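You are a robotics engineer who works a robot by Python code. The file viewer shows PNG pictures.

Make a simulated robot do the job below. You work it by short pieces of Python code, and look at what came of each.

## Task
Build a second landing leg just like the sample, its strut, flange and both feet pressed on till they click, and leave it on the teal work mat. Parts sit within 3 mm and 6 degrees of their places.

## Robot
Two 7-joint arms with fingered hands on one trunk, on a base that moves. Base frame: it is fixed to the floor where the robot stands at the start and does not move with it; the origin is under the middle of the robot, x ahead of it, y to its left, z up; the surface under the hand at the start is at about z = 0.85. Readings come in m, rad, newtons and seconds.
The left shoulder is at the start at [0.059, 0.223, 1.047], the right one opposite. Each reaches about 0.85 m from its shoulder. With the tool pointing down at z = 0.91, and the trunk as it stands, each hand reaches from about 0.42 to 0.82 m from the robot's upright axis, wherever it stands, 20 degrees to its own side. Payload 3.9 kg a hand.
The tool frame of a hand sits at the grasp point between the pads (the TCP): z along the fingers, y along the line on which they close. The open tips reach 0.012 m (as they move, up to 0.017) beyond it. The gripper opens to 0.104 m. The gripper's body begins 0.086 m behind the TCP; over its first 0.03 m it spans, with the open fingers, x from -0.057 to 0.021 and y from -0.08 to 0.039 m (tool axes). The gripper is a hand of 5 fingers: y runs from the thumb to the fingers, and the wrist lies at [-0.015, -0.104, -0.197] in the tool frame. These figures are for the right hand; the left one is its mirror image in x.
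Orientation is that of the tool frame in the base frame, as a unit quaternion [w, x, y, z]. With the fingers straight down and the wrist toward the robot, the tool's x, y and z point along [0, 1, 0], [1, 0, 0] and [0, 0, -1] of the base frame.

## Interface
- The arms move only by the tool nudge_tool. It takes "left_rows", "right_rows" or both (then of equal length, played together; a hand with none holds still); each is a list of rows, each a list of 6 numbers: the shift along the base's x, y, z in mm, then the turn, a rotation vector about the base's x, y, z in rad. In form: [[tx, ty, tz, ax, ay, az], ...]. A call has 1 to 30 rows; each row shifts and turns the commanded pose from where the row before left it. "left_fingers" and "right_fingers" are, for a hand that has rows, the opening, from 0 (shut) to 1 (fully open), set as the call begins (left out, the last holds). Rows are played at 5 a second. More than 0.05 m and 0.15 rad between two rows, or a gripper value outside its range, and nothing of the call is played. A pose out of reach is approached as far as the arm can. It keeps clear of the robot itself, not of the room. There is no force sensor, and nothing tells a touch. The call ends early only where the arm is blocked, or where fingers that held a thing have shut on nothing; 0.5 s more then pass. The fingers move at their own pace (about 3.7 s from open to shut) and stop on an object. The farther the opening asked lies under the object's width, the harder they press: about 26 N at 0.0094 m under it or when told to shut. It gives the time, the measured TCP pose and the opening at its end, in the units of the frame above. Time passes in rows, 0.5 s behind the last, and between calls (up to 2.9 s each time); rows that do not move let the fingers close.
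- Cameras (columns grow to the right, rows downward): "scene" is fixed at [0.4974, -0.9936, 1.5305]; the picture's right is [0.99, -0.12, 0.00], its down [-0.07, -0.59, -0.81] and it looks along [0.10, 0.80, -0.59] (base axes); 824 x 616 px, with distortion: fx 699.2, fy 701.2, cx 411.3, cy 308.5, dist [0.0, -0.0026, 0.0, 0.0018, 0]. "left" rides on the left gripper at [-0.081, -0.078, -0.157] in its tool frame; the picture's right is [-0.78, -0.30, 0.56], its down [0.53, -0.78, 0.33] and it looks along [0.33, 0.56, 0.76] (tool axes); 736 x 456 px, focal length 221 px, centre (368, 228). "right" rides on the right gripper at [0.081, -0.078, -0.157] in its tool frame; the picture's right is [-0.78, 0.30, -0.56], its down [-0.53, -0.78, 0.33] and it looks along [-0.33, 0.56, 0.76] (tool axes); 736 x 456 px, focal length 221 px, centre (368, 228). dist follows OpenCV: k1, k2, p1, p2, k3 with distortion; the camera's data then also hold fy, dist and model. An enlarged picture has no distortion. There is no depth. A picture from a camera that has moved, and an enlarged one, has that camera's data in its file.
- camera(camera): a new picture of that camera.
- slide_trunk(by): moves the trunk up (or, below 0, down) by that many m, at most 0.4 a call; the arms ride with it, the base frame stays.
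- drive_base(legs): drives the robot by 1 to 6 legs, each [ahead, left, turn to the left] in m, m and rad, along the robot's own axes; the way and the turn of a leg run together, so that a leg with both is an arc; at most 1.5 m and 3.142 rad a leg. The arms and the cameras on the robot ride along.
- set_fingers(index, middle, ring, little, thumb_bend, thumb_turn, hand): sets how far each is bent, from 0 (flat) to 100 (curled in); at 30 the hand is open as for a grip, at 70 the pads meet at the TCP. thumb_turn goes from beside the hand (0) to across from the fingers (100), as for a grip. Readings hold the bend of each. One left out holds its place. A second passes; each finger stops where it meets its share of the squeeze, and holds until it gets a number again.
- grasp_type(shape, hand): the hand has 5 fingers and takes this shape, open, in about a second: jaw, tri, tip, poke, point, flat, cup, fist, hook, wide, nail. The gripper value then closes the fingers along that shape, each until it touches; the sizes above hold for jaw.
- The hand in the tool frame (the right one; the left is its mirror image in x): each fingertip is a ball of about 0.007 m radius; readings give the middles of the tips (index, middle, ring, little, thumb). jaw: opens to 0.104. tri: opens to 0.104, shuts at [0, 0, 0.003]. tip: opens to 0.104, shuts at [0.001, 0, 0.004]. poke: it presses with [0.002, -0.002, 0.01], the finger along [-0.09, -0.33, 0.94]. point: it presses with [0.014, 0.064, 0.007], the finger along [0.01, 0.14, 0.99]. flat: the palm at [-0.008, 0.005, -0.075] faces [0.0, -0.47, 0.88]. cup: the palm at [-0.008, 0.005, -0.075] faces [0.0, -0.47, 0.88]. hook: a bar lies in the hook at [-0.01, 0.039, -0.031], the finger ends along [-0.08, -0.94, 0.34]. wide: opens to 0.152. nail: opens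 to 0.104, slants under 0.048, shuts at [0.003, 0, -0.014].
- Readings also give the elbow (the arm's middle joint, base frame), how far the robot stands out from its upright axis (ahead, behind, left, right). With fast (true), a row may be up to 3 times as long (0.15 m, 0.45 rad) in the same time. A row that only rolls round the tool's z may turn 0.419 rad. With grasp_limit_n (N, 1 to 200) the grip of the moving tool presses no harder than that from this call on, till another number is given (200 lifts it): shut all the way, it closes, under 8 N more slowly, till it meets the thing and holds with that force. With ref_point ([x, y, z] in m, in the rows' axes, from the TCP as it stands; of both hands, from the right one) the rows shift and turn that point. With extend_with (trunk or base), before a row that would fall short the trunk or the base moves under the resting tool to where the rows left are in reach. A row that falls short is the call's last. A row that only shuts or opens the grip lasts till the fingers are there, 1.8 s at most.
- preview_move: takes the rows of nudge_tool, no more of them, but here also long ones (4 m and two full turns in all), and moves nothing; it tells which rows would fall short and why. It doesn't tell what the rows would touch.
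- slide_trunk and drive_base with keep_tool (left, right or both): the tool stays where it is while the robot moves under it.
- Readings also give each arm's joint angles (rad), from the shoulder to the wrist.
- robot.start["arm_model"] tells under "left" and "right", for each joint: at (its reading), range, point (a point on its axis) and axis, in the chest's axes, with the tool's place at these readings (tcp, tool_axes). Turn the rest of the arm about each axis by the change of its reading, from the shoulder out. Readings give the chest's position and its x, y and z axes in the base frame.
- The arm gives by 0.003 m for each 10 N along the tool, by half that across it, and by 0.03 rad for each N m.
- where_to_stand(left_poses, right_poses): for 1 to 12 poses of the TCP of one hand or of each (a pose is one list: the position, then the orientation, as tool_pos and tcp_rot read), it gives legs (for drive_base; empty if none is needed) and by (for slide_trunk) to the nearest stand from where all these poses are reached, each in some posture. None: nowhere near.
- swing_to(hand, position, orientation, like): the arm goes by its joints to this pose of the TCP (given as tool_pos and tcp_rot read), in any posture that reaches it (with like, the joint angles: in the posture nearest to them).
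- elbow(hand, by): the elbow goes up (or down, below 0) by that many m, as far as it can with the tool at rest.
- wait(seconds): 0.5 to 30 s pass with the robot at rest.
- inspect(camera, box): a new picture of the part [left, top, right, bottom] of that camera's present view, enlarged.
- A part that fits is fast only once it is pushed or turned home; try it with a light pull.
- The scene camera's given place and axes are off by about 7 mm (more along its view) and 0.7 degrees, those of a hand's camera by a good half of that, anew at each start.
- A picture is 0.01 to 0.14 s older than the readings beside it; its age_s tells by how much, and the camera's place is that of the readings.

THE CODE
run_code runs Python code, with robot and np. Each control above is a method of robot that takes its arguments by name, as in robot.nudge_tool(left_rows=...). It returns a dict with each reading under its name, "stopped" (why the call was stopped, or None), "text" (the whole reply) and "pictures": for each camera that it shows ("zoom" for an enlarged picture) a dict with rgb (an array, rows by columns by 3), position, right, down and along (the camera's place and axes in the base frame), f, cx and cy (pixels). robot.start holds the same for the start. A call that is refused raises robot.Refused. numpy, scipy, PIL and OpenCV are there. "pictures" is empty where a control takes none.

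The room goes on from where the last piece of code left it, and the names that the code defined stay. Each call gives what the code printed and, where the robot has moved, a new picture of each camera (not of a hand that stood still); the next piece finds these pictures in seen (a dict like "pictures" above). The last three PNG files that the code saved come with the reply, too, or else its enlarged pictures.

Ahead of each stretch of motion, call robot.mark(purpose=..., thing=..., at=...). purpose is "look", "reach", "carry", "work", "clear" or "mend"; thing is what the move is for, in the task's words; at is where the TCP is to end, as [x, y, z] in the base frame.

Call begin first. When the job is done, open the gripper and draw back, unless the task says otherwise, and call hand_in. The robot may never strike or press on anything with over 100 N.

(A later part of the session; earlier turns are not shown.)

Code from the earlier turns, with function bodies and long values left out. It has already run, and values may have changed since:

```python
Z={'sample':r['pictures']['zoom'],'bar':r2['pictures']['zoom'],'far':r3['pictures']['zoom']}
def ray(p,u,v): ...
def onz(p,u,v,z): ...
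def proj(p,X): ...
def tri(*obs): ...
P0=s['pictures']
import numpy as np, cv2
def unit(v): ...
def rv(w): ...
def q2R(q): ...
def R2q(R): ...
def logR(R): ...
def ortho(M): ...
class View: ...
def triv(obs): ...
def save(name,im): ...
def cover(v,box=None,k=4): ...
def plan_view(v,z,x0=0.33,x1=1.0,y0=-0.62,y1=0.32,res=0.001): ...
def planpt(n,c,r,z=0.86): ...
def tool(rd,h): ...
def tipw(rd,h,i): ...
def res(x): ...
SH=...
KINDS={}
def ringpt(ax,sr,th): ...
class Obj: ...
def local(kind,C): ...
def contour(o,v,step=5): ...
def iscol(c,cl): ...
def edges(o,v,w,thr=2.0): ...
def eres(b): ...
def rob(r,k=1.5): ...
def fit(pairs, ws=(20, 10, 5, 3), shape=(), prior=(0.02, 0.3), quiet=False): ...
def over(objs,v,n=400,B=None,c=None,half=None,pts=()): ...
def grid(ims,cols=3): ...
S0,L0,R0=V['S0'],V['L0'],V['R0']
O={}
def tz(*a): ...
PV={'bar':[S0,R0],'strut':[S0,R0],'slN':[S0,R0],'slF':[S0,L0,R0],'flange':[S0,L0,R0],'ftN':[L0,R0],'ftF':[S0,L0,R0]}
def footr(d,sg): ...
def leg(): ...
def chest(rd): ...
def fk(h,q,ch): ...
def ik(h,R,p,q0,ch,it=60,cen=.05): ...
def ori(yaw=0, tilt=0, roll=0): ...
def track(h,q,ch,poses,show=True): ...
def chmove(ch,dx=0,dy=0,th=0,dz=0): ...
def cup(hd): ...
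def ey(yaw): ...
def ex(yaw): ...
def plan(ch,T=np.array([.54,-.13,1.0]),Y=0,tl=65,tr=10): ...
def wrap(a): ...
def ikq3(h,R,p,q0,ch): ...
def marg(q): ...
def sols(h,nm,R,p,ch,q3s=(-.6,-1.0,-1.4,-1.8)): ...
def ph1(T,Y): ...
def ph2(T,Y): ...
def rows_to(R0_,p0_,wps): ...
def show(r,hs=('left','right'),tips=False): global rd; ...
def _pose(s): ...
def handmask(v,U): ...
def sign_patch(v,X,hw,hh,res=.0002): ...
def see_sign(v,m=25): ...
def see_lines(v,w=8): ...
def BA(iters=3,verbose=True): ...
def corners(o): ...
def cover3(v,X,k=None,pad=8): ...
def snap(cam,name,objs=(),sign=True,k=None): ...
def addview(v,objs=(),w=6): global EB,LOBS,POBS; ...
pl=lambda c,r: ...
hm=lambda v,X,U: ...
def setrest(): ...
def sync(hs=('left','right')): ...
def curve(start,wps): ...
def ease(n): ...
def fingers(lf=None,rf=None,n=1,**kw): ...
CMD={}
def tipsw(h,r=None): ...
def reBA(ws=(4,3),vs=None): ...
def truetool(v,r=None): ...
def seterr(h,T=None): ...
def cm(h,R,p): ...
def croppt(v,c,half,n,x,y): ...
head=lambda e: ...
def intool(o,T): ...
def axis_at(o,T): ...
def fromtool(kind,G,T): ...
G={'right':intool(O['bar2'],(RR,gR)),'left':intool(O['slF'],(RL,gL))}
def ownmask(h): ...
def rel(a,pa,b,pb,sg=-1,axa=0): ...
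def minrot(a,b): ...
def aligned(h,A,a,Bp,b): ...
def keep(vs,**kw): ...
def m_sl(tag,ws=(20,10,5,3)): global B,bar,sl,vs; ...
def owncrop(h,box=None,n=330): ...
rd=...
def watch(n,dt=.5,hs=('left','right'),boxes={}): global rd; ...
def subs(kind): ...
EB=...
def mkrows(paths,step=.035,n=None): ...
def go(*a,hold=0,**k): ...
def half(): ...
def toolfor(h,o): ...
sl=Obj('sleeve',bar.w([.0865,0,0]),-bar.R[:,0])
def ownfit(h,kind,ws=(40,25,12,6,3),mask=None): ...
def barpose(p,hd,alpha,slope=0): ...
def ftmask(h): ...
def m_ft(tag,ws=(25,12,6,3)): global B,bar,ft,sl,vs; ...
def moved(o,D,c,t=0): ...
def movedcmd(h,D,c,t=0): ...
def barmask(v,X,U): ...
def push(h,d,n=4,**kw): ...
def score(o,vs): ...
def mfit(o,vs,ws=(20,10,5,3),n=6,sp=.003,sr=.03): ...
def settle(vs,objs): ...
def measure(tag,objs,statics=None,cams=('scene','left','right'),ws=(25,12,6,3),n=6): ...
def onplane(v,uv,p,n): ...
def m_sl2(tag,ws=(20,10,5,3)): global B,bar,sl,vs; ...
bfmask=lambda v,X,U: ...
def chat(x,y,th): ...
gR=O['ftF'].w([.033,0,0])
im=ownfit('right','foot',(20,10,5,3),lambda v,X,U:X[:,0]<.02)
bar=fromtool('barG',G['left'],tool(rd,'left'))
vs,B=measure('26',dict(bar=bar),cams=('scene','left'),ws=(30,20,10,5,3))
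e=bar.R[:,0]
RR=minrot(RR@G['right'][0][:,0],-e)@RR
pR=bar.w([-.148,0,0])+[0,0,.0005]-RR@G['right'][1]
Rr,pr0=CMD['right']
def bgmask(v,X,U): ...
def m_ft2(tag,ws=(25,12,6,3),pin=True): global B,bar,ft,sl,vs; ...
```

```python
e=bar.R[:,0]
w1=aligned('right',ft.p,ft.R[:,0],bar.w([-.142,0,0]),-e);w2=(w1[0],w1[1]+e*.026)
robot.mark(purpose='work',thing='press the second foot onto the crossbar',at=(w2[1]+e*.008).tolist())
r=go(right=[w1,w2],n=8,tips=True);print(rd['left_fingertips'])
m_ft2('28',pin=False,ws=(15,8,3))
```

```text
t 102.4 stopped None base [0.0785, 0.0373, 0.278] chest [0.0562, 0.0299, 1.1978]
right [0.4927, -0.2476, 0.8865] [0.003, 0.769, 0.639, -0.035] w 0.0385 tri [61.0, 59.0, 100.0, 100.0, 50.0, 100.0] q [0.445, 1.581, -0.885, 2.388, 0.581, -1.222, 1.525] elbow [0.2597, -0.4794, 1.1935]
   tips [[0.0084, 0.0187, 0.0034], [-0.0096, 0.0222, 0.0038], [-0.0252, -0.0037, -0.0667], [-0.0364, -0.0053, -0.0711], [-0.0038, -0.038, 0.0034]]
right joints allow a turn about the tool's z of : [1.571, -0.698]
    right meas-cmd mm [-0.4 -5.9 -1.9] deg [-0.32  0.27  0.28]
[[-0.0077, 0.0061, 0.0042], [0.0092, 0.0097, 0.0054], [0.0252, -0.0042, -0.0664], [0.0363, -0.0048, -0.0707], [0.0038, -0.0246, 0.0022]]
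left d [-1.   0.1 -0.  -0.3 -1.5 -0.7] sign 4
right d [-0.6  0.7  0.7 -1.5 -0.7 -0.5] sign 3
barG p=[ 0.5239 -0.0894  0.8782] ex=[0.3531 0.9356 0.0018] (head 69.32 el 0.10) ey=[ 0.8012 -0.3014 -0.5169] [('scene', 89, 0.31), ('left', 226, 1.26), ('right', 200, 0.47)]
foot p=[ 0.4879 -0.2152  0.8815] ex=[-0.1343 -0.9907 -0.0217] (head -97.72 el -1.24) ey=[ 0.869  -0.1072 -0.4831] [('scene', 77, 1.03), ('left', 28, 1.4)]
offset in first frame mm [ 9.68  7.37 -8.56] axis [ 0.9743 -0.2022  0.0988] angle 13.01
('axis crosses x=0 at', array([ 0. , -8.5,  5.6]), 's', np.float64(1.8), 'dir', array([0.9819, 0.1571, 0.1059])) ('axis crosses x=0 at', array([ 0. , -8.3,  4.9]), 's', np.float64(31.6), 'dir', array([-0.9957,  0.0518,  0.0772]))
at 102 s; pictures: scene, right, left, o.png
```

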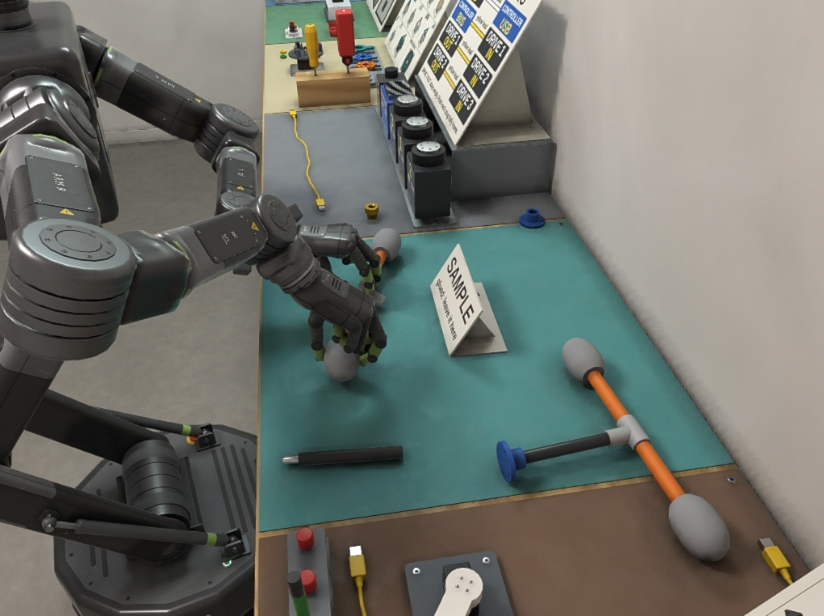

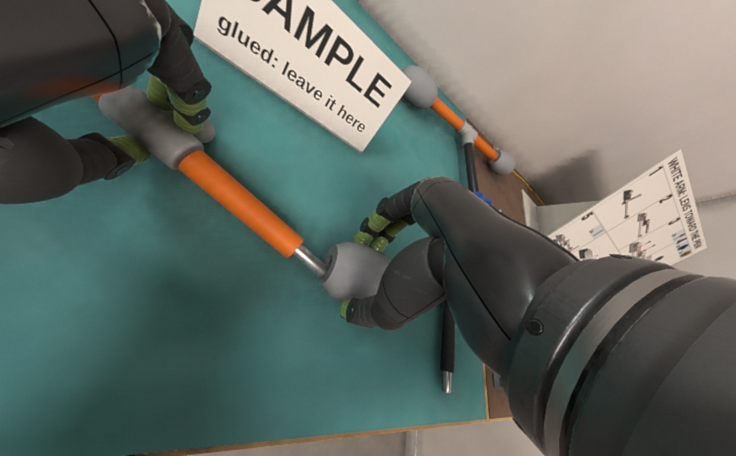

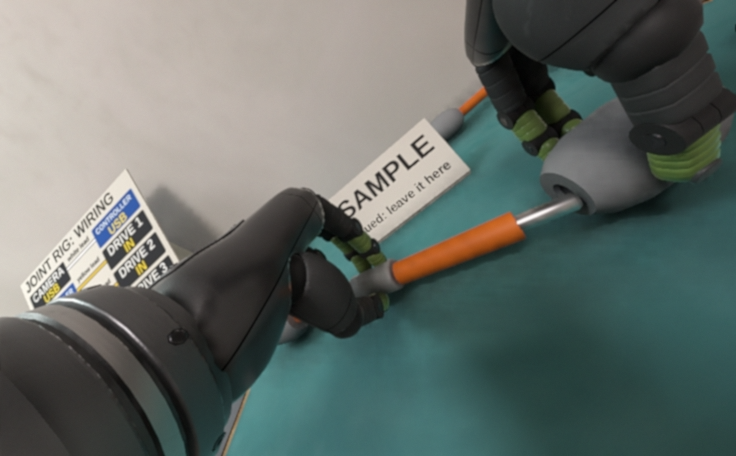

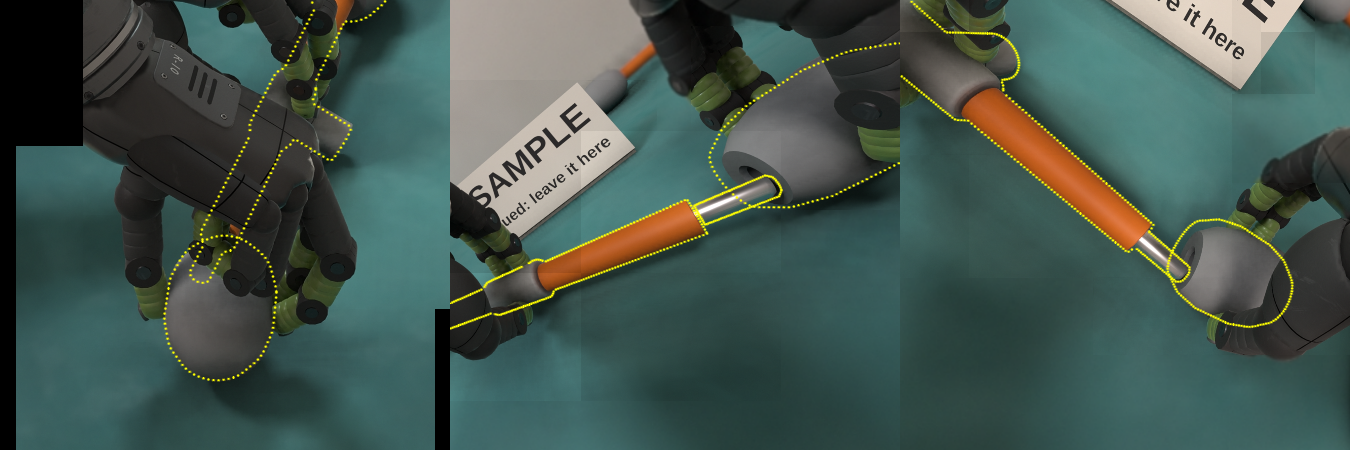

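```python
EB[:]=[b for b in EB if b['o'] not in(O['ft28'],O['bar28'])];del PV['ft28'],PV['bar28']
robot.mark(purpose='mend',thing='second foot: back off the pin',at=(CMD['right'][1]-e*.030).tolist())
r=push('right',-e*.030,n=4)
r=fingers(lf=0,n=1,grasp_limit_n=11)
watch(3,hs=('left','right'),boxes=dict(left=(450,130,620,250),right=(230,190,400,310)))
```

```text
t 103.6 stopped None base [0.0785, 0.0373, 0.278] chest [0.056, 0.0297, 1.1978]
right [0.4865, -0.2727, 0.8904] [0.002, 0.77, 0.638, -0.031] w 0.0376 tri [59.0, 60.0, 100.0, 100.0, 52.0, 97.0] q [0.419, 1.707, -0.925, 2.386, 0.572, -1.077, 1.569] elbow [0.2436, -0.484, 1.2257]
   tips [[0.0081, 0.023, 0.0037], [-0.0096, 0.0214, 0.0044], [-0.0252, -0.0037, -0.0667], [-0.0364, -0.0053, -0.0711], [0.0061, -0.0365, 0.0027]]
right joints allow a turn about the tool's z of : [1.571, -0.873]
    right meas-cmd mm [ 0.4 -1.8  0.9] deg [ 0.06 -0.01  0.11]
t 104.5 stopped None base [0.0785, 0.0373, 0.278] chest [0.056, 0.0298, 1.1978]
left [0.5252, -0.0956, 0.8882] [0.213, 0.737, 0.616, 0.179] w 0.0132 tri [69.0, 69.0, 100.0, 100.0, 55.0, 100.0] q [0.97, -0.171, -1.686, 1.578, -0.241, -1.346, 1.477] elbow [0.3016, 0.2565, 1.01]
   tips [[-0.0089, 0.0067, 0.0038], [0.0098, 0.0084, 0.0031], [0.0252, -0.0042, -0.0664], [0.0363, -0.0048, -0.0707], [-0.0016, -0.0258, 0.0029]]
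left joints allow a turn about the tool's z of : [1.571, -0.349]
105.0 [([[-0.0104, 0.0069, 0.0048], [0.0098, 0.0084, 0.0031], [-0.0016, -0.0258, 0.0029]], 0.0134), ([[0.0088, 0.0201, 0.0036], [-0.0096, 0.0214, 0.0044], [0.0006, -0.0375, 0.0032]], 0.0385)]
105.5 [([[-0.0104, 0.0069, 0.0048], [0.0098, 0.0084, 0.0031], [-0.0016, -0.0258, 0.0029]], 0.0134), ([[0.0088, 0.0201, 0.0036], [-0.0096, 0.0214, 0.0044], [0.0006, -0.0375, 0.0032]], 0.0385)]
106.0 [([[-0.0084, 0.0077, 0.0039], [0.0088, 0.0084, 0.0054], [-0.0008, -0.0261, 0.0033]], 0.0131), ([[0.0088, 0.0201, 0.0036], [-0.0096, 0.0214, 0.0044], [0.0006, -0.0375, 0.0032]], 0.0385)]
at 106 s; pictures: scene, right, left, o.png
```

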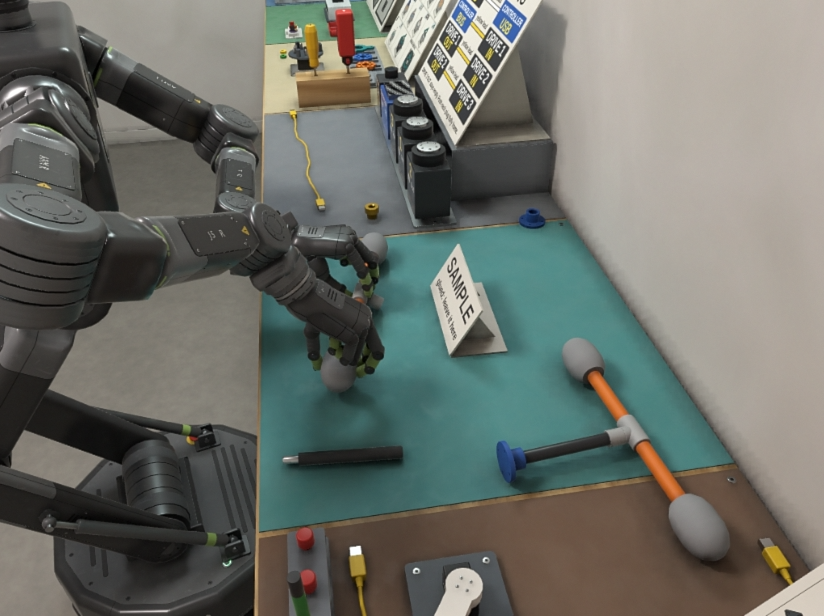

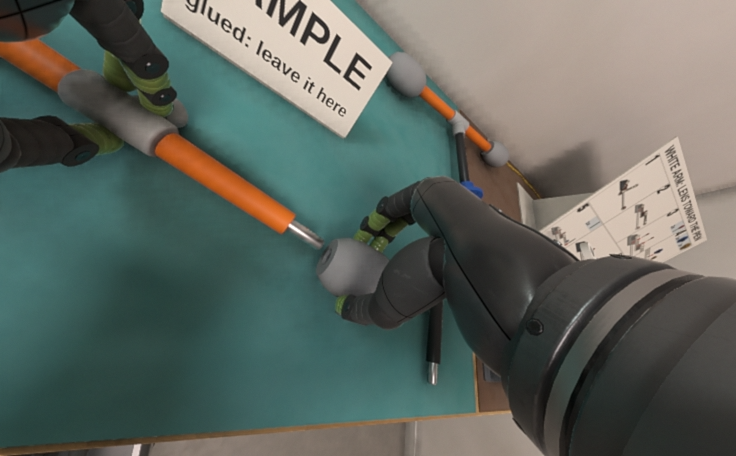

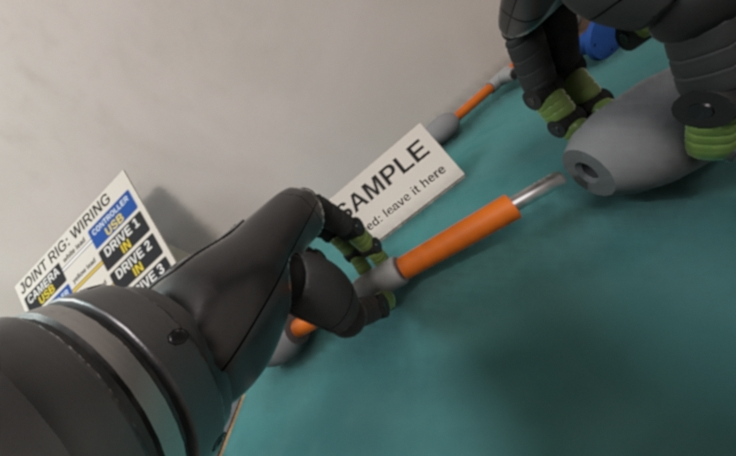

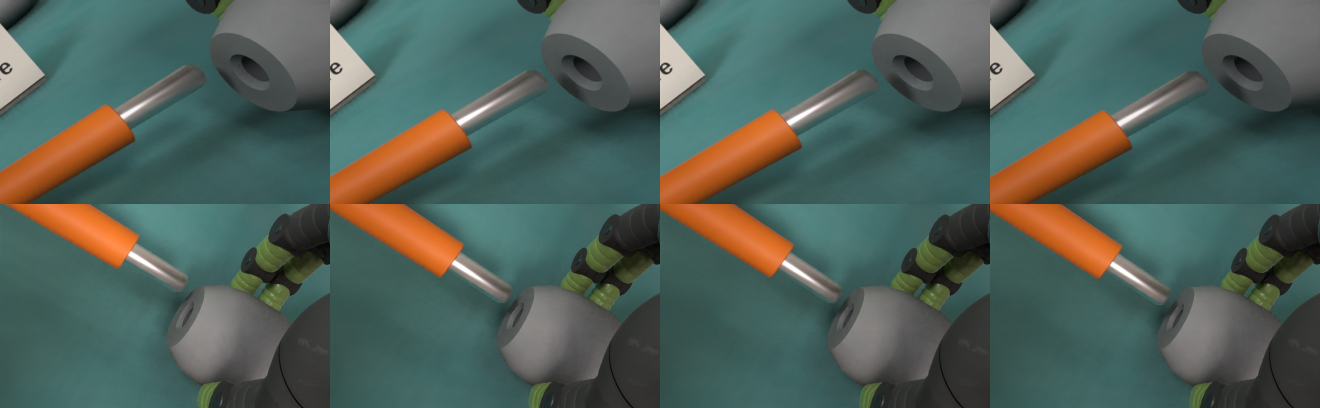

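```python
bar=O['bar27'];G['right']=(G['right'][0],G['right'][1]+np.array([-.001,0,0]))
m_ft2('29',ws=(35,20,10,5,3))
```

```text
left d [-0.1 -0.4  0.2  1.   0.2 -0.2] sign 4
right d [ 0.3 -0.4 -0.9  1.2 -0.3 -0.1] sign 3
barF p=[ 0.5196 -0.0974  0.8789] ex=[ 0.2202  0.9747 -0.0392] (head 77.27 el -2.25) ey=[ 0.8544 -0.2121 -0.4744] [('scene', 87, 0.3), ('left', 195, 0.5), ('right', 91, 0.28)]
foot p=[ 0.4825 -0.2414  0.8822] ex=[-0.1343 -0.9902  0.0379] (head -97.73 el 2.17) ey=[ 0.9724 -0.1391 -0.1876] [('scene', 89, 0.43), ('left', 103, 0.61), ('right', 104, 0.54)]
offset in first frame mm [-8.54 -2.78  4.39] axis [ 0.9962 -0.0773  0.0403] angle 5.0
('axis crosses x=0 at', array([ 0. , -9.9,  5.3]), 's', np.float64(2.6), 'dir', array([0.9982, 0.0151, 0.0574])) ('axis crosses x=0 at', array([ 0. , -8. ,  8.3]), 's', np.float64(30.2), 'dir', array([-0.9984,  0.0551,  0.0099]))
at 106 s; pictures: o.png
```

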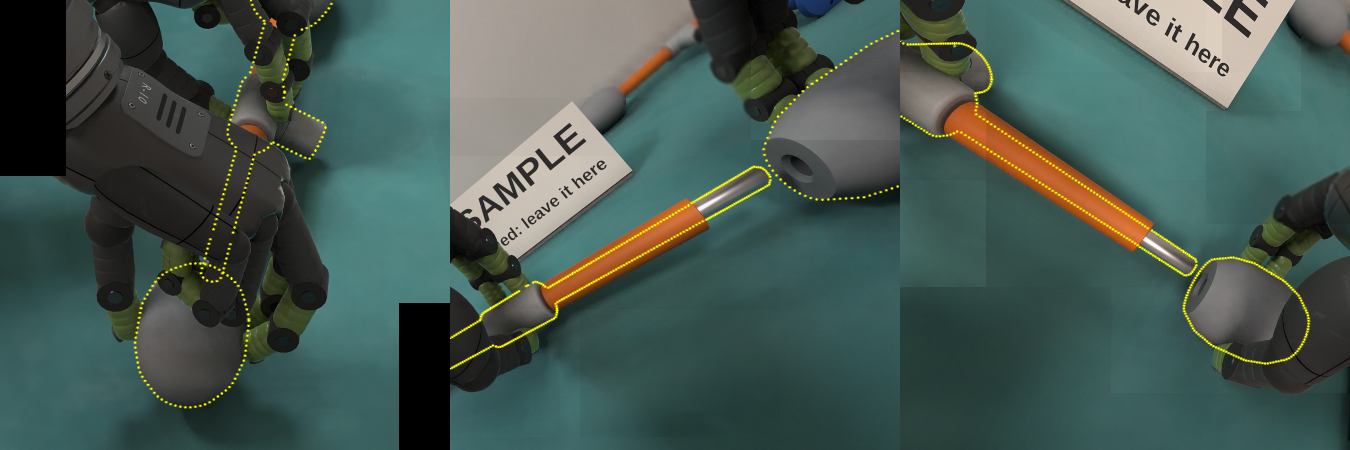

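```python
e=bar.R[:,0]
w1=aligned('right',ft.p,ft.R[:,0],bar.w([-.141,0,0]),-e)
robot.mark(purpose='work',thing='press the second foot onto the crossbar',at=(w1[1]+e*.034).tolist())
r=go(right=[w1],n=3,tips=True);print(rd['left_fingertips'])
m_ft2('30',ws=(20,10,5,3))
```

```text
t 107.1 stopped None base [0.0785, 0.0373, 0.278] chest [0.0562, 0.0298, 1.1978]
right [0.4893, -0.2662, 0.8927] [0.002, 0.796, 0.604, -0.032] w 0.0384 tri [59.0, 59.0, 100.0, 100.0, 51.0, 100.0] q [0.436, 1.641, -0.892, 2.389, 0.592, -1.213, 1.609] elbow [0.2512, -0.4826, 1.2105]
   tips [[0.0088, 0.0201, 0.0036], [-0.0082, 0.0219, 0.0034], [-0.0252, -0.0037, -0.0667], [-0.0364, -0.0053, -0.0711], [-0.0003, -0.0369, 0.0032]]
right joints allow a turn about the tool's z of : [1.571, -0.873]
    right meas-cmd mm [-0.3 -1.7  0.9] deg [-0.01  0.15  0.21]
[[-0.0084, 0.0077, 0.0039], [0.0089, 0.0089, 0.0049], [0.0252, -0.0042, -0.0664], [0.0363, -0.0048, -0.0707], [-0.0002, -0.0254, 0.0032]]
left d [-0.  -0.5 -0.1  0.7 -0.  -0.2] sign 4
right d [-0.9 -0.5  0.5  0.  -0.9 -0.6] sign 3
barF p=[ 0.5201 -0.0972  0.8786] ex=[ 0.2418  0.9697 -0.0361] (head 76.00 el -2.07) ey=[ 0.8491 -0.2295 -0.4758] [('scene', 86, 0.19), ('left', 190, 0.25), ('right', 111, 0.38)]
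foot p=[ 0.4873 -0.2351  0.8849] ex=[-0.1734 -0.9842  0.0368] (head -99.99 el 2.11) ey=[ 0.9801 -0.1688  0.1042] [('scene', 85, 0.27), ('left', 98, 0.46), ('right', 90, 0.25)]
offset in first frame mm [-1.77  0.74 -1.78] axis [ 0.9976 -0.0611  0.0339] angle 4.01
('axis crosses x=0 at', array([ 0. , -9.5,  5.9]), 's', np.float64(2.2), 'dir', array([0.9972, 0.0362, 0.0654])) ('axis crosses x=0 at', array([ 0. , -7.6,  6.1]), 's', np.float64(29.1), 'dir', array([-0.9952,  0.0968,  0.0125]))
at 107 s; pictures: scene, right, o.png
```

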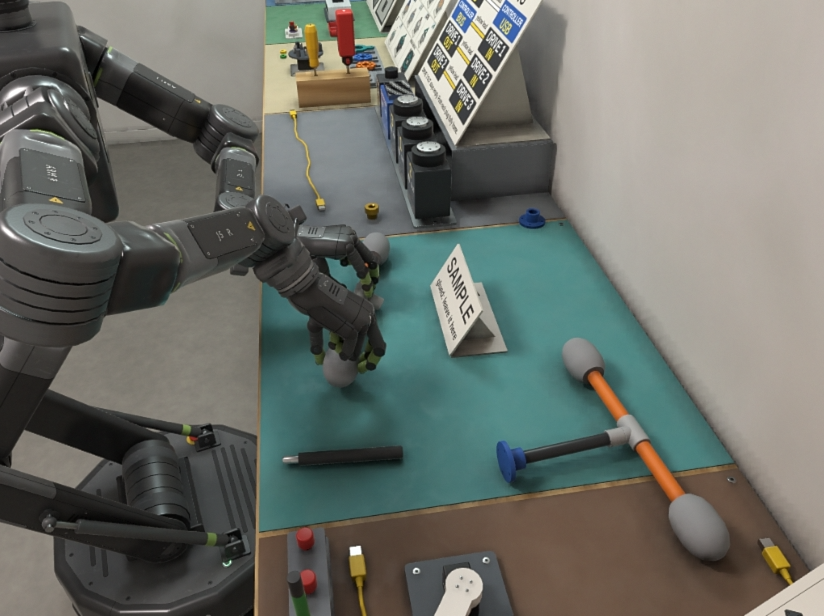

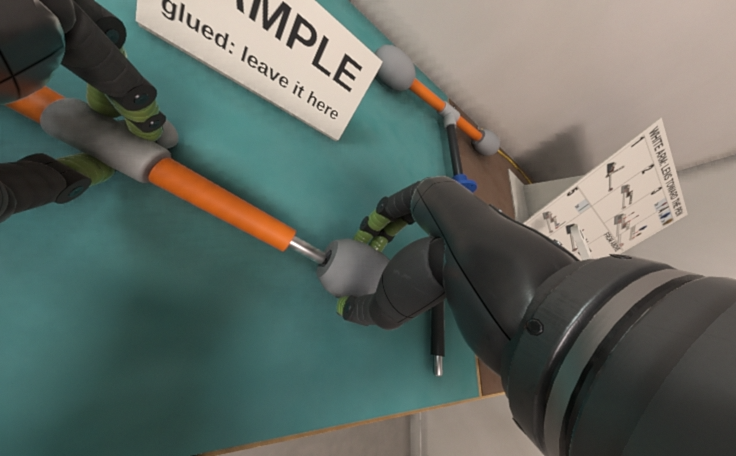

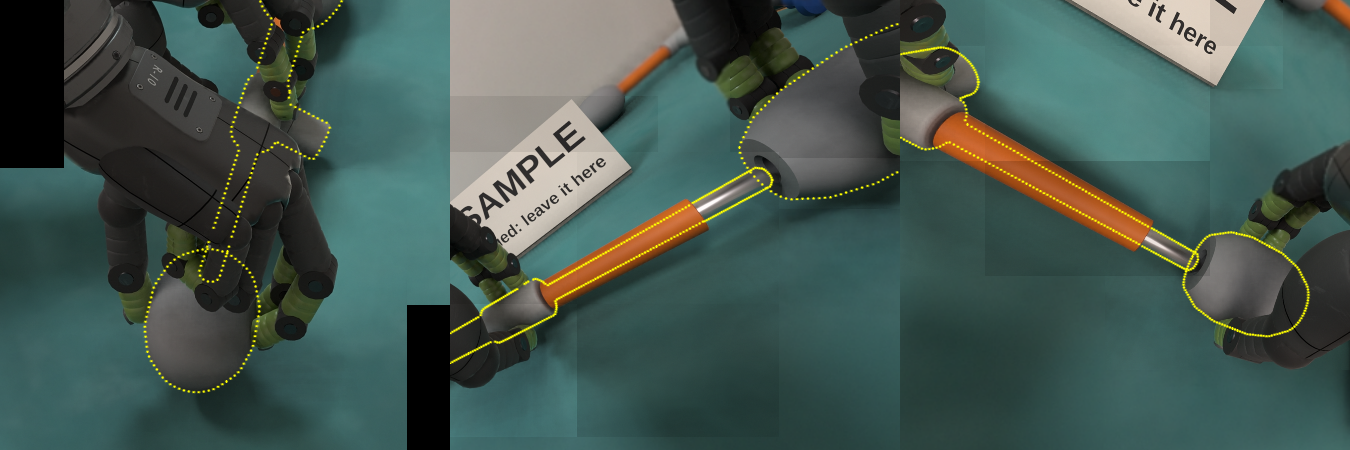

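```python
e=bar.R[:,0]
w1=aligned('right',ft.p,ft.R[:,0],bar.w([-.1412,0,0]),unit(-e*.8+ft.R[:,0]*.2));w2=(w1[0],w1[1]+e*.008)
r=go(right=[w1,w2],n=4,tips=True);print(rd['left_fingertips'])
bg0=bgmask
bgmask=lambda v,X,U:bg0(v,X,U)&(X[:,0]>-.13)
m_ft2('31',ws=(20,10,5,3))
```

```text
t 108.6 stopped None base [0.0785, 0.0373, 0.278] chest [0.0561, 0.0298, 1.1978]
right [0.488, -0.2575, 0.8909] [0.0, 0.814, 0.58, -0.031] w 0.0386 tri [59.0, 59.0, 100.0, 100.0, 51.0, 100.0] q [0.445, 1.58, -0.878, 2.4, 0.59, -1.314, 1.653] elbow [0.2594, -0.4796, 1.1914]
   tips [[0.0088, 0.0201, 0.0036], [-0.0091, 0.0206, 0.0039], [-0.0252, -0.0037, -0.0667], [-0.0364, -0.0053, -0.0711], [0.0008, -0.0375, 0.0023]]
right joints allow a turn about the tool's z of : [1.396, -0.873]
    right meas-cmd mm [-0.6 -1.6  0.6] deg [ 0.16  0.24 -0.03]
[[-0.0084, 0.0077, 0.0039], [0.0089, 0.0089, 0.0049], [0.0252, -0.0042, -0.0664], [0.0363, -0.0048, -0.0707], [-0.0002, -0.0254, 0.0032]]
left d [-0.1 -0.5 -0.1  0.7  0.3 -0. ] sign 4
right d [ 0.7 -0.3  0.1  0.3  1.   0.3] sign 3
barF p=[ 0.5202 -0.0973  0.8786] ex=[ 0.2432  0.9693 -0.0363] (head 75.91 el -2.08) ey=[ 0.8481 -0.2306 -0.4769] [('scene', 87, 0.26), ('left', 137, 0.21), ('right', 83, 0.43)]
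foot p=[ 0.4883 -0.2262  0.8832] ex=[-0.2483 -0.9672  0.0537] (head -104.40 el 3.08) ey=[ 0.9489 -0.2317  0.2143] [('scene', 81, 0.27), ('left', 130, 1.07), ('right', 91, 0.37)]
offset in first frame mm [7.16 0.54 0.04] axis [0.9998 0.0131 0.0127] angle 1.05
('axis crosses x=0 at', array([ 0. , -9.4,  6. ]), 's', np.float64(2.3), 'dir', array([0.9971, 0.0372, 0.0661])) ('axis crosses x=0 at', array([ 0. , -7.8,  6.9]), 's', np.float64(30.6), 'dir', array([-0.9967,  0.0805, -0.0057]))
at 109 s; pictures: scene, right, o.png
```

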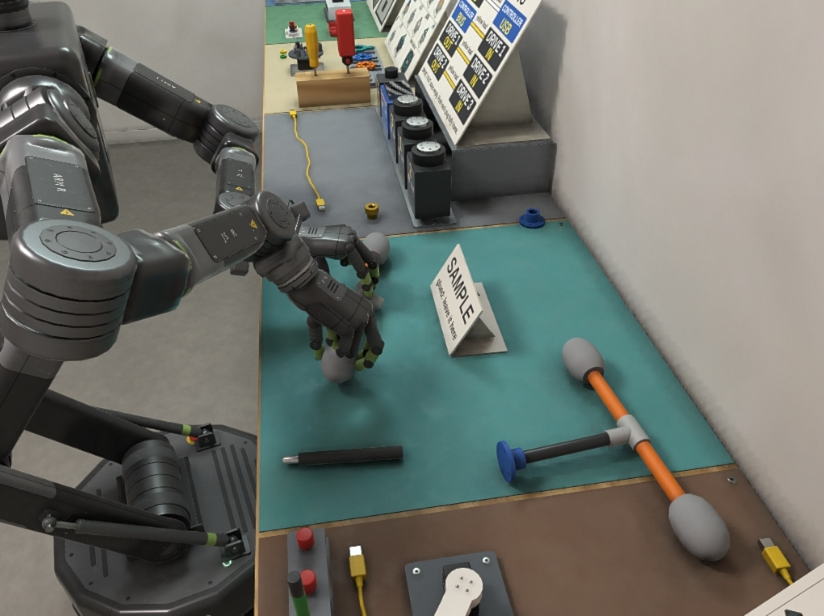

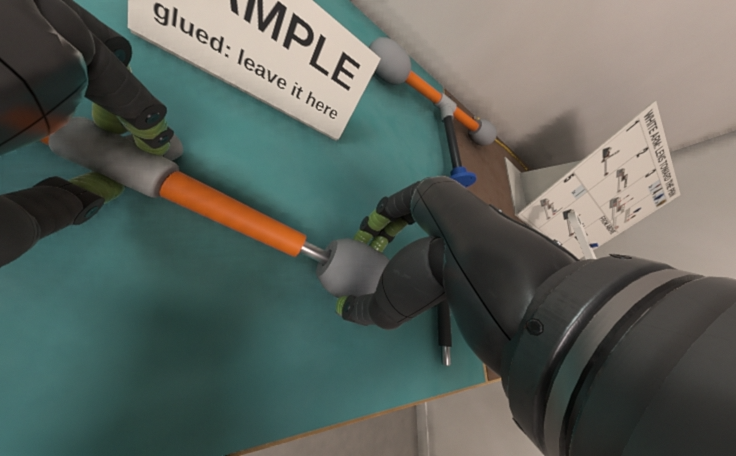

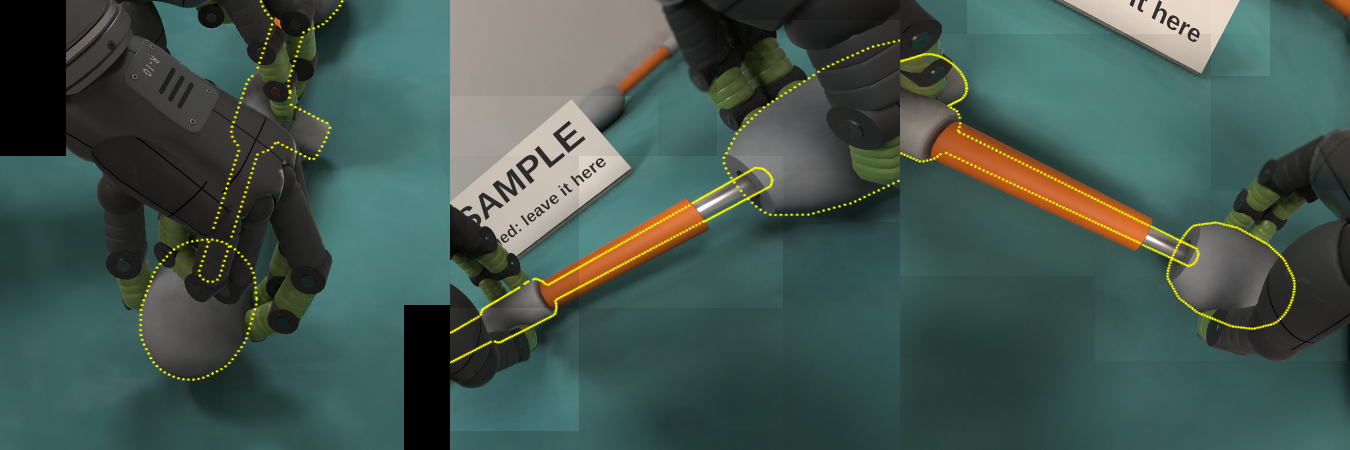

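```python
e=bar.R[:,0]
r=push('right',e*.032,n=9);print(rd['left_fingertips'],rd['left_tool_pos'])
bar.p=bar.p+e*.004
m_ft2('32',pin=False,ws=(25,12,5,3))
```

```text
t 110.8 stopped None base [0.0785, 0.0373, 0.278] chest [0.0561, 0.0299, 1.1978]
right [0.496, -0.2296, 0.8883] [0.002, 0.815, 0.579, -0.033] w 0.0386 tri [59.0, 59.0, 100.0, 100.0, 51.0, 100.0] q [0.483, 1.428, -0.853, 2.388, 0.578, -1.471, 1.616] elbow [0.2805, -0.4697, 1.1454]
   tips [[0.0084, 0.0208, 0.003], [-0.0091, 0.0213, 0.0046], [-0.0252, -0.0037, -0.0667], [-0.0364, -0.0053, -0.0711], [-0.0012, -0.0373, 0.0028]]
right joints allow a turn about the tool's z of : [1.396, -1.047]
    right meas-cmd mm [-0.3 -4.7 -0.8] deg [-0.16  0.29 -0.18]
[[-0.0084, 0.0077, 0.0039], [0.0092, 0.0084, 0.0044], [0.0252, -0.0042, -0.0664], [0.0363, -0.0048, -0.0707], [0.0008, -0.0262, 0.0028]] [0.5282, -0.0933, 0.8872]
left d [-0.1  0.3 -0.2 -0.8  0.2  0.1] sign 4
right d [ 0.  -0.6  0.1  0.6  0.3 -0.1] sign 5
barG p=[ 0.522  -0.0926  0.8779] ex=[ 0.2424  0.9696 -0.0322] (head 75.96 el -1.84) ey=[ 0.8515 -0.2285 -0.4719] [('scene', 88, 0.2), ('left', 229, 0.93), ('right', 223, 0.3)]
foot p=[ 0.4954 -0.1993  0.8819] ex=[-0.2403 -0.97    0.0381] (head -103.91 el 2.18) ey=[ 0.8561 -0.1932  0.4794] [('scene', 81, 0.3), ('left', 145, 0.81), ('right', 78, 0.25)]
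offset in first frame mm [30.11 -0.2  -0.44] axis [1.     0.0009 0.0063] angle 0.36
('axis crosses x=0 at', array([ 0. , -9.6,  4.7]), 's', np.float64(0.6), 'dir', array([0.9969, 0.0429, 0.0666])) ('axis crosses x=0 at', array([ 0. , -8.3,  5.7]), 's', np.float64(28.6), 'dir', array([-0.9957,  0.0917,  0.0147]))
at 111 s; pictures: scene, right, left, o.png
```

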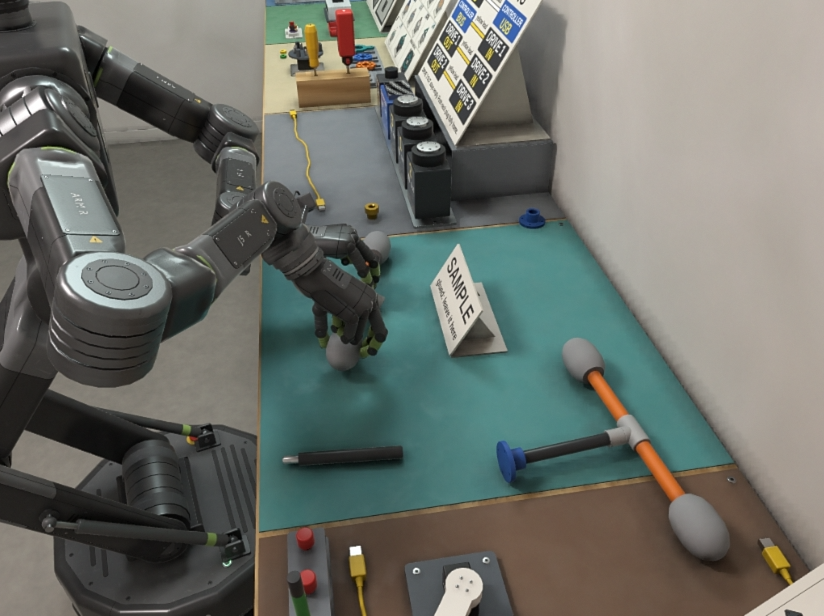

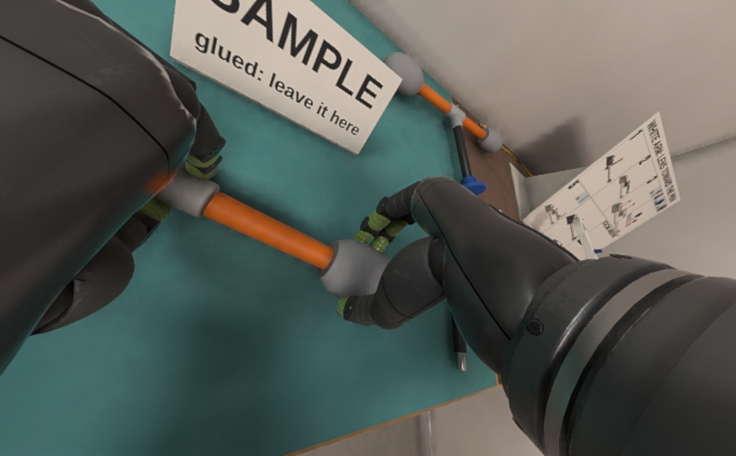

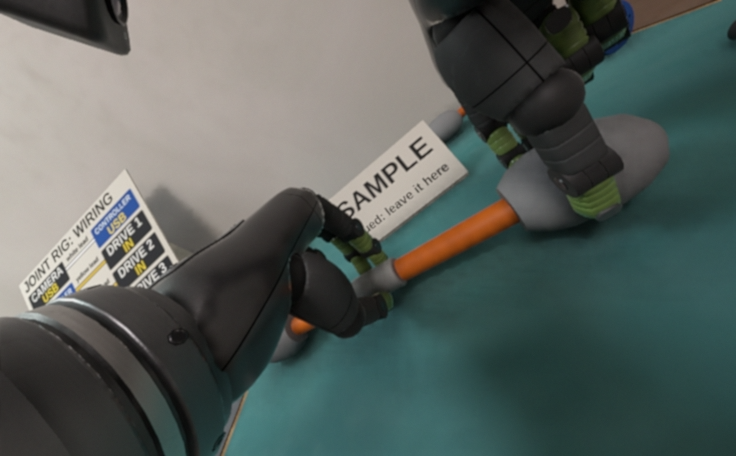

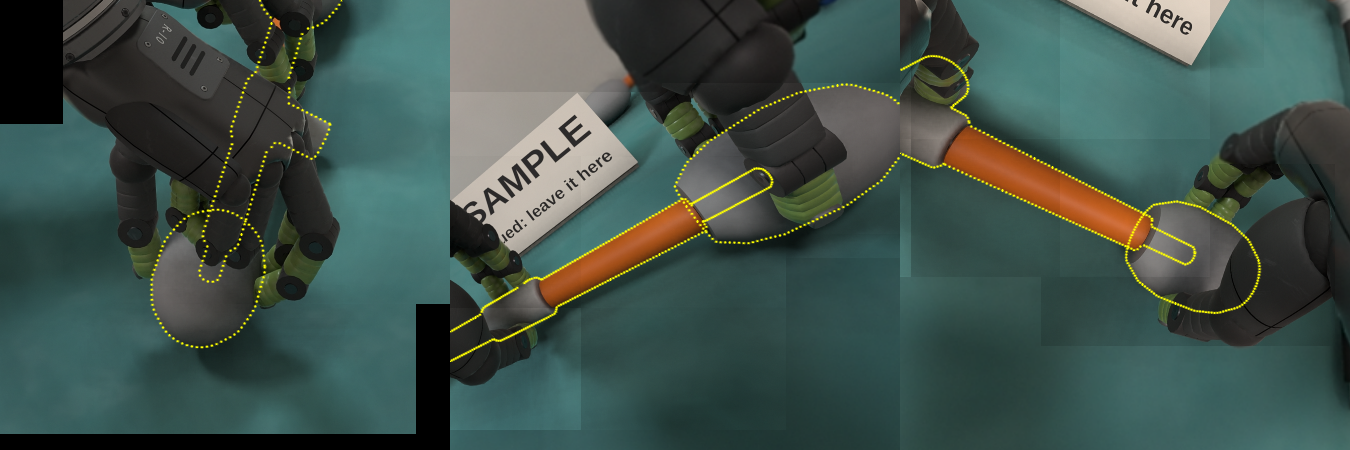

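```python
robot.mark(purpose='work',thing='light pull on the second foot',at=(CMD['right'][1]-e*.015).tolist())
r=push('right',-e*.015,n=4);print(rd['left_fingertips'],rd['left_tool_pos'])
bar=Obj('barF',bar.p-e*.007,bar.R[:,0],bar.R[:,1])
m_ft2('33',pin=False,ws=(25,12,5,3))
```

```text
t 111.9 stopped None base [0.0785, 0.0373, 0.278] chest [0.0561, 0.0298, 1.1978]
right [0.4918, -0.2378, 0.8896] [-0.001, 0.812, 0.583, -0.029] w 0.0385 tri [59.0, 59.0, 100.0, 100.0, 51.0, 99.0] q [0.463, 1.491, -0.857, 2.396, 0.585, -1.398, 1.63] elbow [0.2713, -0.4755, 1.1658]
   tips [[0.0105, 0.0216, 0.0045], [-0.0097, 0.0209, 0.0035], [-0.0252, -0.0037, -0.0667], [-0.0364, -0.0053, -0.0711], [0.0011, -0.0368, 0.0029]]
right joints allow a turn about the tool's z of : [1.396, -0.873]
    right meas-cmd mm [-0.9  1.6 -0.1] deg [0.39 0.13 0.38]
[[-0.0096, 0.0065, 0.004], [0.0092, 0.0084, 0.0044], [0.0252, -0.0042, -0.0664], [0.0363, -0.0048, -0.0707], [-0.0008, -0.0259, 0.0028]] [0.5252, -0.0985, 0.8882]
left d [-0.4  1.1  0.  -1.8 -0.6  0.1] sign 4
right d [-0.2 -0.2  0.1  0.  -0.1 -0.3] sign 4
barG p=[ 0.5192 -0.1     0.8787] ex=[ 0.2459  0.9687 -0.0347] (head 75.76 el -1.99) ey=[ 0.8506 -0.2328 -0.4714] [('scene', 91, 0.22), ('left', 229, 0.77), ('right', 230, 0.4)]
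foot p=[ 0.4925 -0.2068  0.8827] ex=[-0.2469 -0.9681  0.0438] (head -104.31 el 2.51) ey=[ 0.9376 -0.2272  0.2633] [('scene', 77, 0.19), ('left', 148, 0.55), ('right', 78, 0.42)]
offset in first frame mm [29.98  0.22 -0.27] axis [1.     0.0053 0.0075] angle 0.53
('axis crosses x=0 at', array([ 0. , -8.7,  5.2]), 's', np.float64(3.7), 'dir', array([0.9973, 0.0409, 0.0616])) ('axis crosses x=0 at', array([ 0. , -7. ,  5.7]), 's', np.float64(29.8), 'dir', array([-0.9972,  0.0745, -0.0005]))
at 112 s; pictures: scene, right, left, o.png
```

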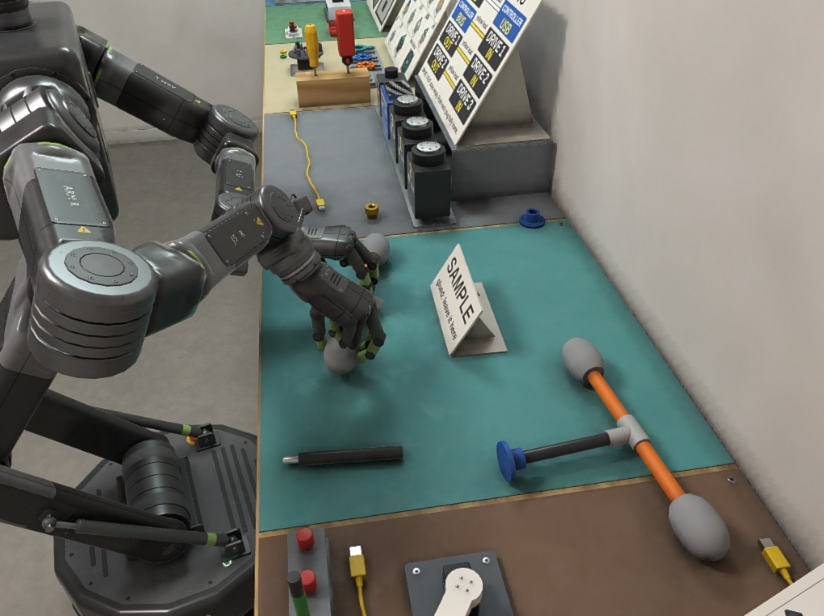

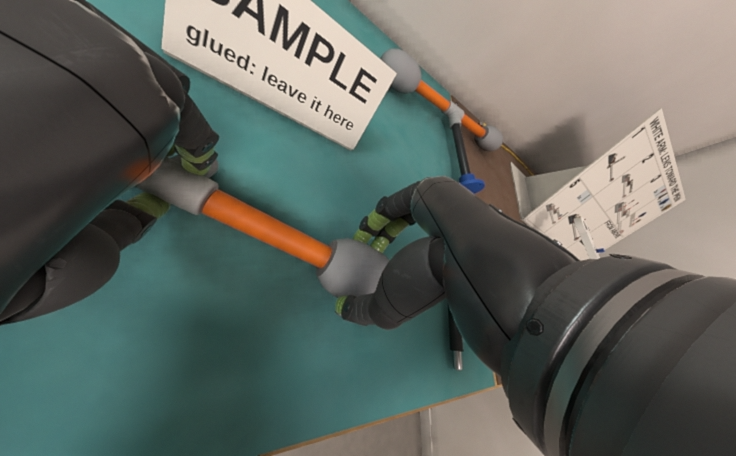

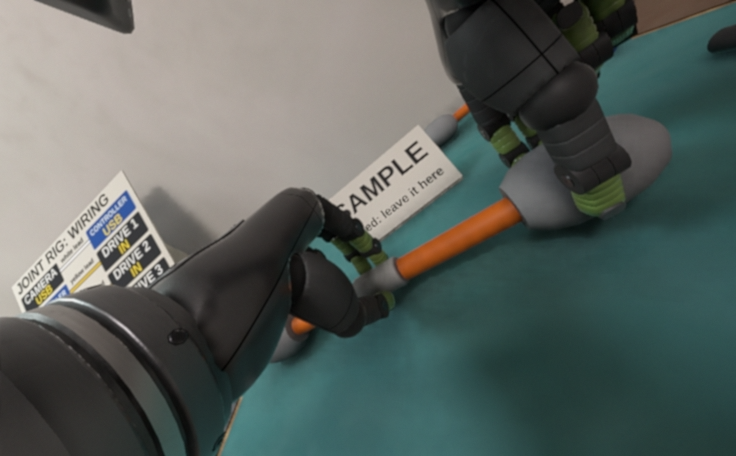

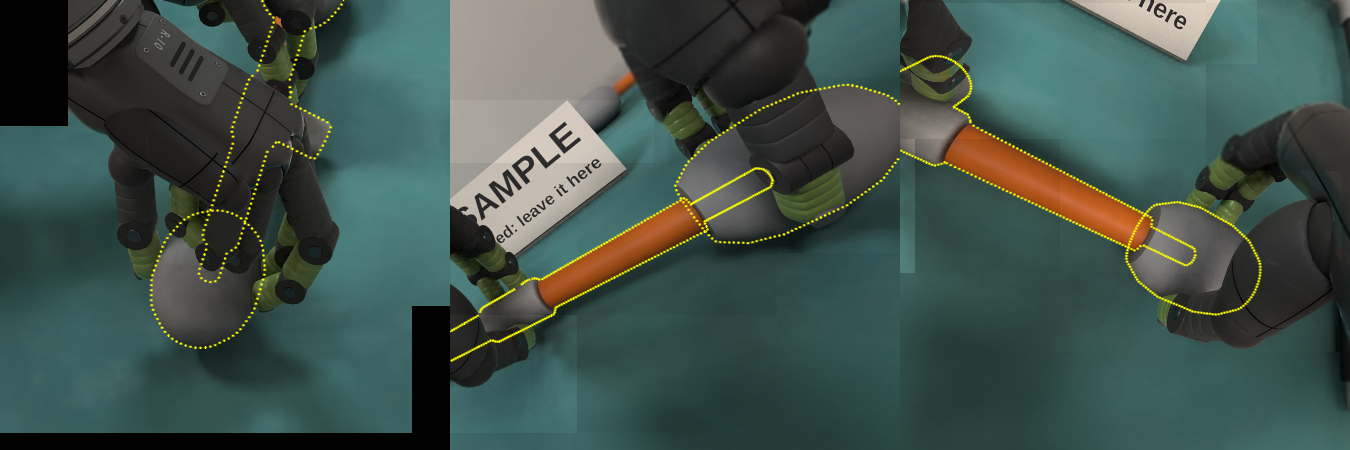

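```python
fl=O['flange'];H=[S0.onz(S0.uv(Z['far'],x,y),.8555)-fl.p for x,y in[(422,123),(456,151),(508,138)]];print([(round(head(h_)%90,1),round(np.linalg.norm(h_[:2])*1000,1)) for h_ in H])
print('nut',triv([(S0,S0.uv(P0['scene'],372,206)),(L0,L0.uv(P0['left'],435,335))]),'rig',[S0.onz(S0.uv(P0['scene'],x,y),.853) for x,y in[(413,228),(456,223)]])
ch=chest(rd);st=O['strut']
RS=ori(head(st.R[:,0])-90,2);gS=st.w([-.042,0,0]);gS[2]=.8578+.0036
for a in[('strut',RS,gS),('cup50',cup(50),[.8635,.131,.944]),('cup56',cup(56),[.8635,.131,.944]),('cup62',cup(62),[.8635,.131,.944]),('ins',ori(80,12,8),[.565,.022,.895]),('lay',ori(78,12),[.515,-.106,.878])]: sols('right',*a,ch,(-.85,-1.1,-1.4))
for a in[('wait',ori(-10,33),[.47,.04,.888]),('ins',ori(-10,52),[.467,.04,.915]),('lay',ori(-12,50),[.442,-.09,.885])]: sols('left',*a,ch,(-1.4,-1.7,-1.9))
Rr,pr0=CMD['right']
pr_=[(Rr,pr0+[-.003,-.02,.042]),(ori(35,2),[.48,-.35,.93]),(RS,gS+[0,0,.028])]
go(right=pr_,dry=True,step=.04);
```

```text
[(np.float64(64.7), np.float64(18.9)), (np.float64(63.6), np.float64(19.7)), (np.float64(58.0), np.float64(19.3))]
nut (array([0.5618, 0.1984, 0.8741]), [0.46, 0.46]) rig [array([0.6345, 0.1393, 0.853 ]), array([0.7184, 0.1455, 0.853 ])]
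r strut    | 0.0 1.8 -0.8 1.5 2.8 -1.0 -2.2 m0.02/0.75 e0.25,1.26 | 0.4 1.8 -1.1 1.5 2.7 -1.1 -2.0 m0.19/0.80 e0.23,1.24 | 0.8 1.7 -1.4 1.5 2.6 -1.1 -2.0 m0.30/0.83 e0.22,1.22
r cup50    | 0.9 0.1 -0.8 0.6 -1.3 -0.5 -2.7 m0.35/0.51 e0.42,1.01 | 1.0 0.1 -1.1 0.6 -1.1 -0.5 -2.6 m0.41/0.55 e0.43,1.02 | 1.1 0.2 -1.4 0.6 -0.9 -0.6 -2.5 m0.50/0.58 e0.44,1.04
r cup56    | 0.9 0.1 -0.8 0.6 -1.5 -0.4 -2.4 m0.54/0.54 e0.42,1.01 | 1.0 0.2 -1.1 0.6 -1.3 -0.4 -2.4 m0.58/0.58 e0.43,1.02 | 1.1 0.2 -1.4 0.6 -1.1 -0.5 -2.3 m0.58/0.58 e0.44,1.04
r cup62    | 1.0 0.2 -0.8 0.6 -2.0 -0.3 -2.0 m0.52/0.52 e0.42,1.02 | 1.0 0.2 -1.1 0.6 -1.7 -0.3 -2.0 m0.52/0.52 e0.43,1.03 | 1.1 0.2 -1.4 0.6 -1.4 -0.4 -2.0 m0.52/0.52 e0.44,1.05
r ins      | 0.8 0.8 -0.8 1.7 1.6 -1.0 -0.6 m0.84/0.47 e0.38,1.04 | 1.0 0.9 -1.1 1.7 1.8 -0.9 -0.6 m0.84/0.49 e0.39,1.07 | 1.2 0.9 -1.4 1.7 1.9 -0.7 -0.7 m0.84/0.55 e0.41,1.11
r lay      | 0.5 1.3 -0.8 2.0 1.9 -0.7 -0.9 m0.55/0.55 e0.29,1.12 | 0.7 1.4 -1.1 2.0 1.9 -0.6 -0.9 m0.55/0.55 e0.30,1.14 | 1.0 1.4 -1.4 2.0 2.0 -0.6 -0.9 m0.55/0.55 e0.31,1.15
l wait     | 0.6 0.3 -1.4 2.1 -0.4 -1.3 1.1 m0.46/0.16 e0.19,0.93 | 0.9 0.3 -1.7 2.1 -0.3 -1.4 1.5 m0.46/0.06 e0.25,1.00 | 1.1 0.2 -1.9 2.1 -0.3 -1.5 1.7 m0.46/-0.02 e0.29,1.05
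l ins      | 0.5 0.3 -1.4 2.0 -0.9 -1.1 1.3 m0.49/0.49 e0.14,0.91 | 0.8 0.3 -1.7 2.0 -0.9 -1.3 1.5 m0.49/0.49 e0.21,0.96 | 1.0 0.3 -1.9 2.0 -0.8 -1.5 1.7 m0.49/0.48 e0.26,1.00
l lay      | 0.2 -0.0 -1.4 1.7 -1.1 -1.0 1.3 m0.36/0.36 e0.11,0.88 | 0.6 -0.0 -1.7 1.7 -0.9 -1.3 1.5 m0.36/0.36 e0.20,0.92 | 0.8 -0.1 -1.9 1.7 -0.8 -1.5 1.6 m0.31/0.31 e0.26,0.96
17 rows every row is in reach
right fingertips at the last pose, as now bent (base frame): [[0.453, -0.387, 0.885], [0.471, -0.388, 0.886], [0.486, -0.416, 0.954], [0.498, -0.419, 0.959], [0.458, -0.445, 0.884]]
at 112 s; pictures: scene
```

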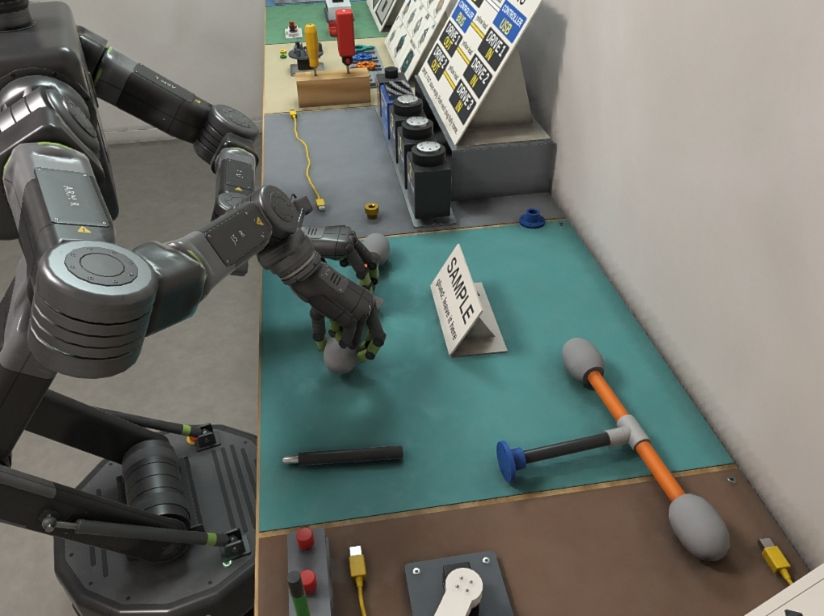

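```python
robot.mark(purpose='reach',thing='strut (the left hand brings the crossbar to where the strut will go in)',at=gS.tolist())
Rr,pr0=CMD['right'];a=pr0+e*.005-Rr[:,1]*.005
rows=rows_to(Rr,pr0,[(Rr,pr0+e*.003),(Rr,pr0+e*.005),(Rr,pr0+e*.005),(Rr,pr0+e*.005-Rr[:,1]*.002),(Rr,a),(Rr,a)])
r=robot.nudge_tool(right_rows=rows,right_fingers=.62);CMD['right']=(Rr,a);show(r,tips=True)
```

```text
t 113.6 stopped None base [0.0785, 0.0373, 0.278] chest [0.0562, 0.0299, 1.1978]
left [0.5267, -0.0958, 0.8876] [0.213, 0.737, 0.616, 0.179] w 0.0132 tri [69.0, 68.0, 100.0, 100.0, 56.0, 100.0] q [0.97, -0.171, -1.686, 1.578, -0.243, -1.346, 1.477] elbow [0.3014, 0.2571, 1.0104]
   tips [[-0.0092, 0.0069, 0.0041], [0.009, 0.0096, 0.0039], [0.0252, -0.0042, -0.0664], [0.0363, -0.0048, -0.0707], [-0.0003, -0.0253, 0.0027]]
right [0.4903, -0.2341, 0.8889] [0.001, 0.814, 0.58, -0.031] w 0.066 tri [45.0, 46.0, 96.0, 97.0, 44.0, 99.0] q [0.464, 1.47, -0.855, 2.407, 0.576, -1.433, 1.637] elbow [0.2742, -0.4757, 1.1587]
   tips [[0.0084, 0.0387, 0.004], [-0.0093, 0.0393, 0.0042], [-0.0241, -0.0068, -0.0562], [-0.0371, -0.0082, -0.0628], [0.0003, -0.0394, 0.0036]]
right joints allow a turn about the tool's z of : [1.396, -0.873]
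at 114 s; pictures: scene, right
```

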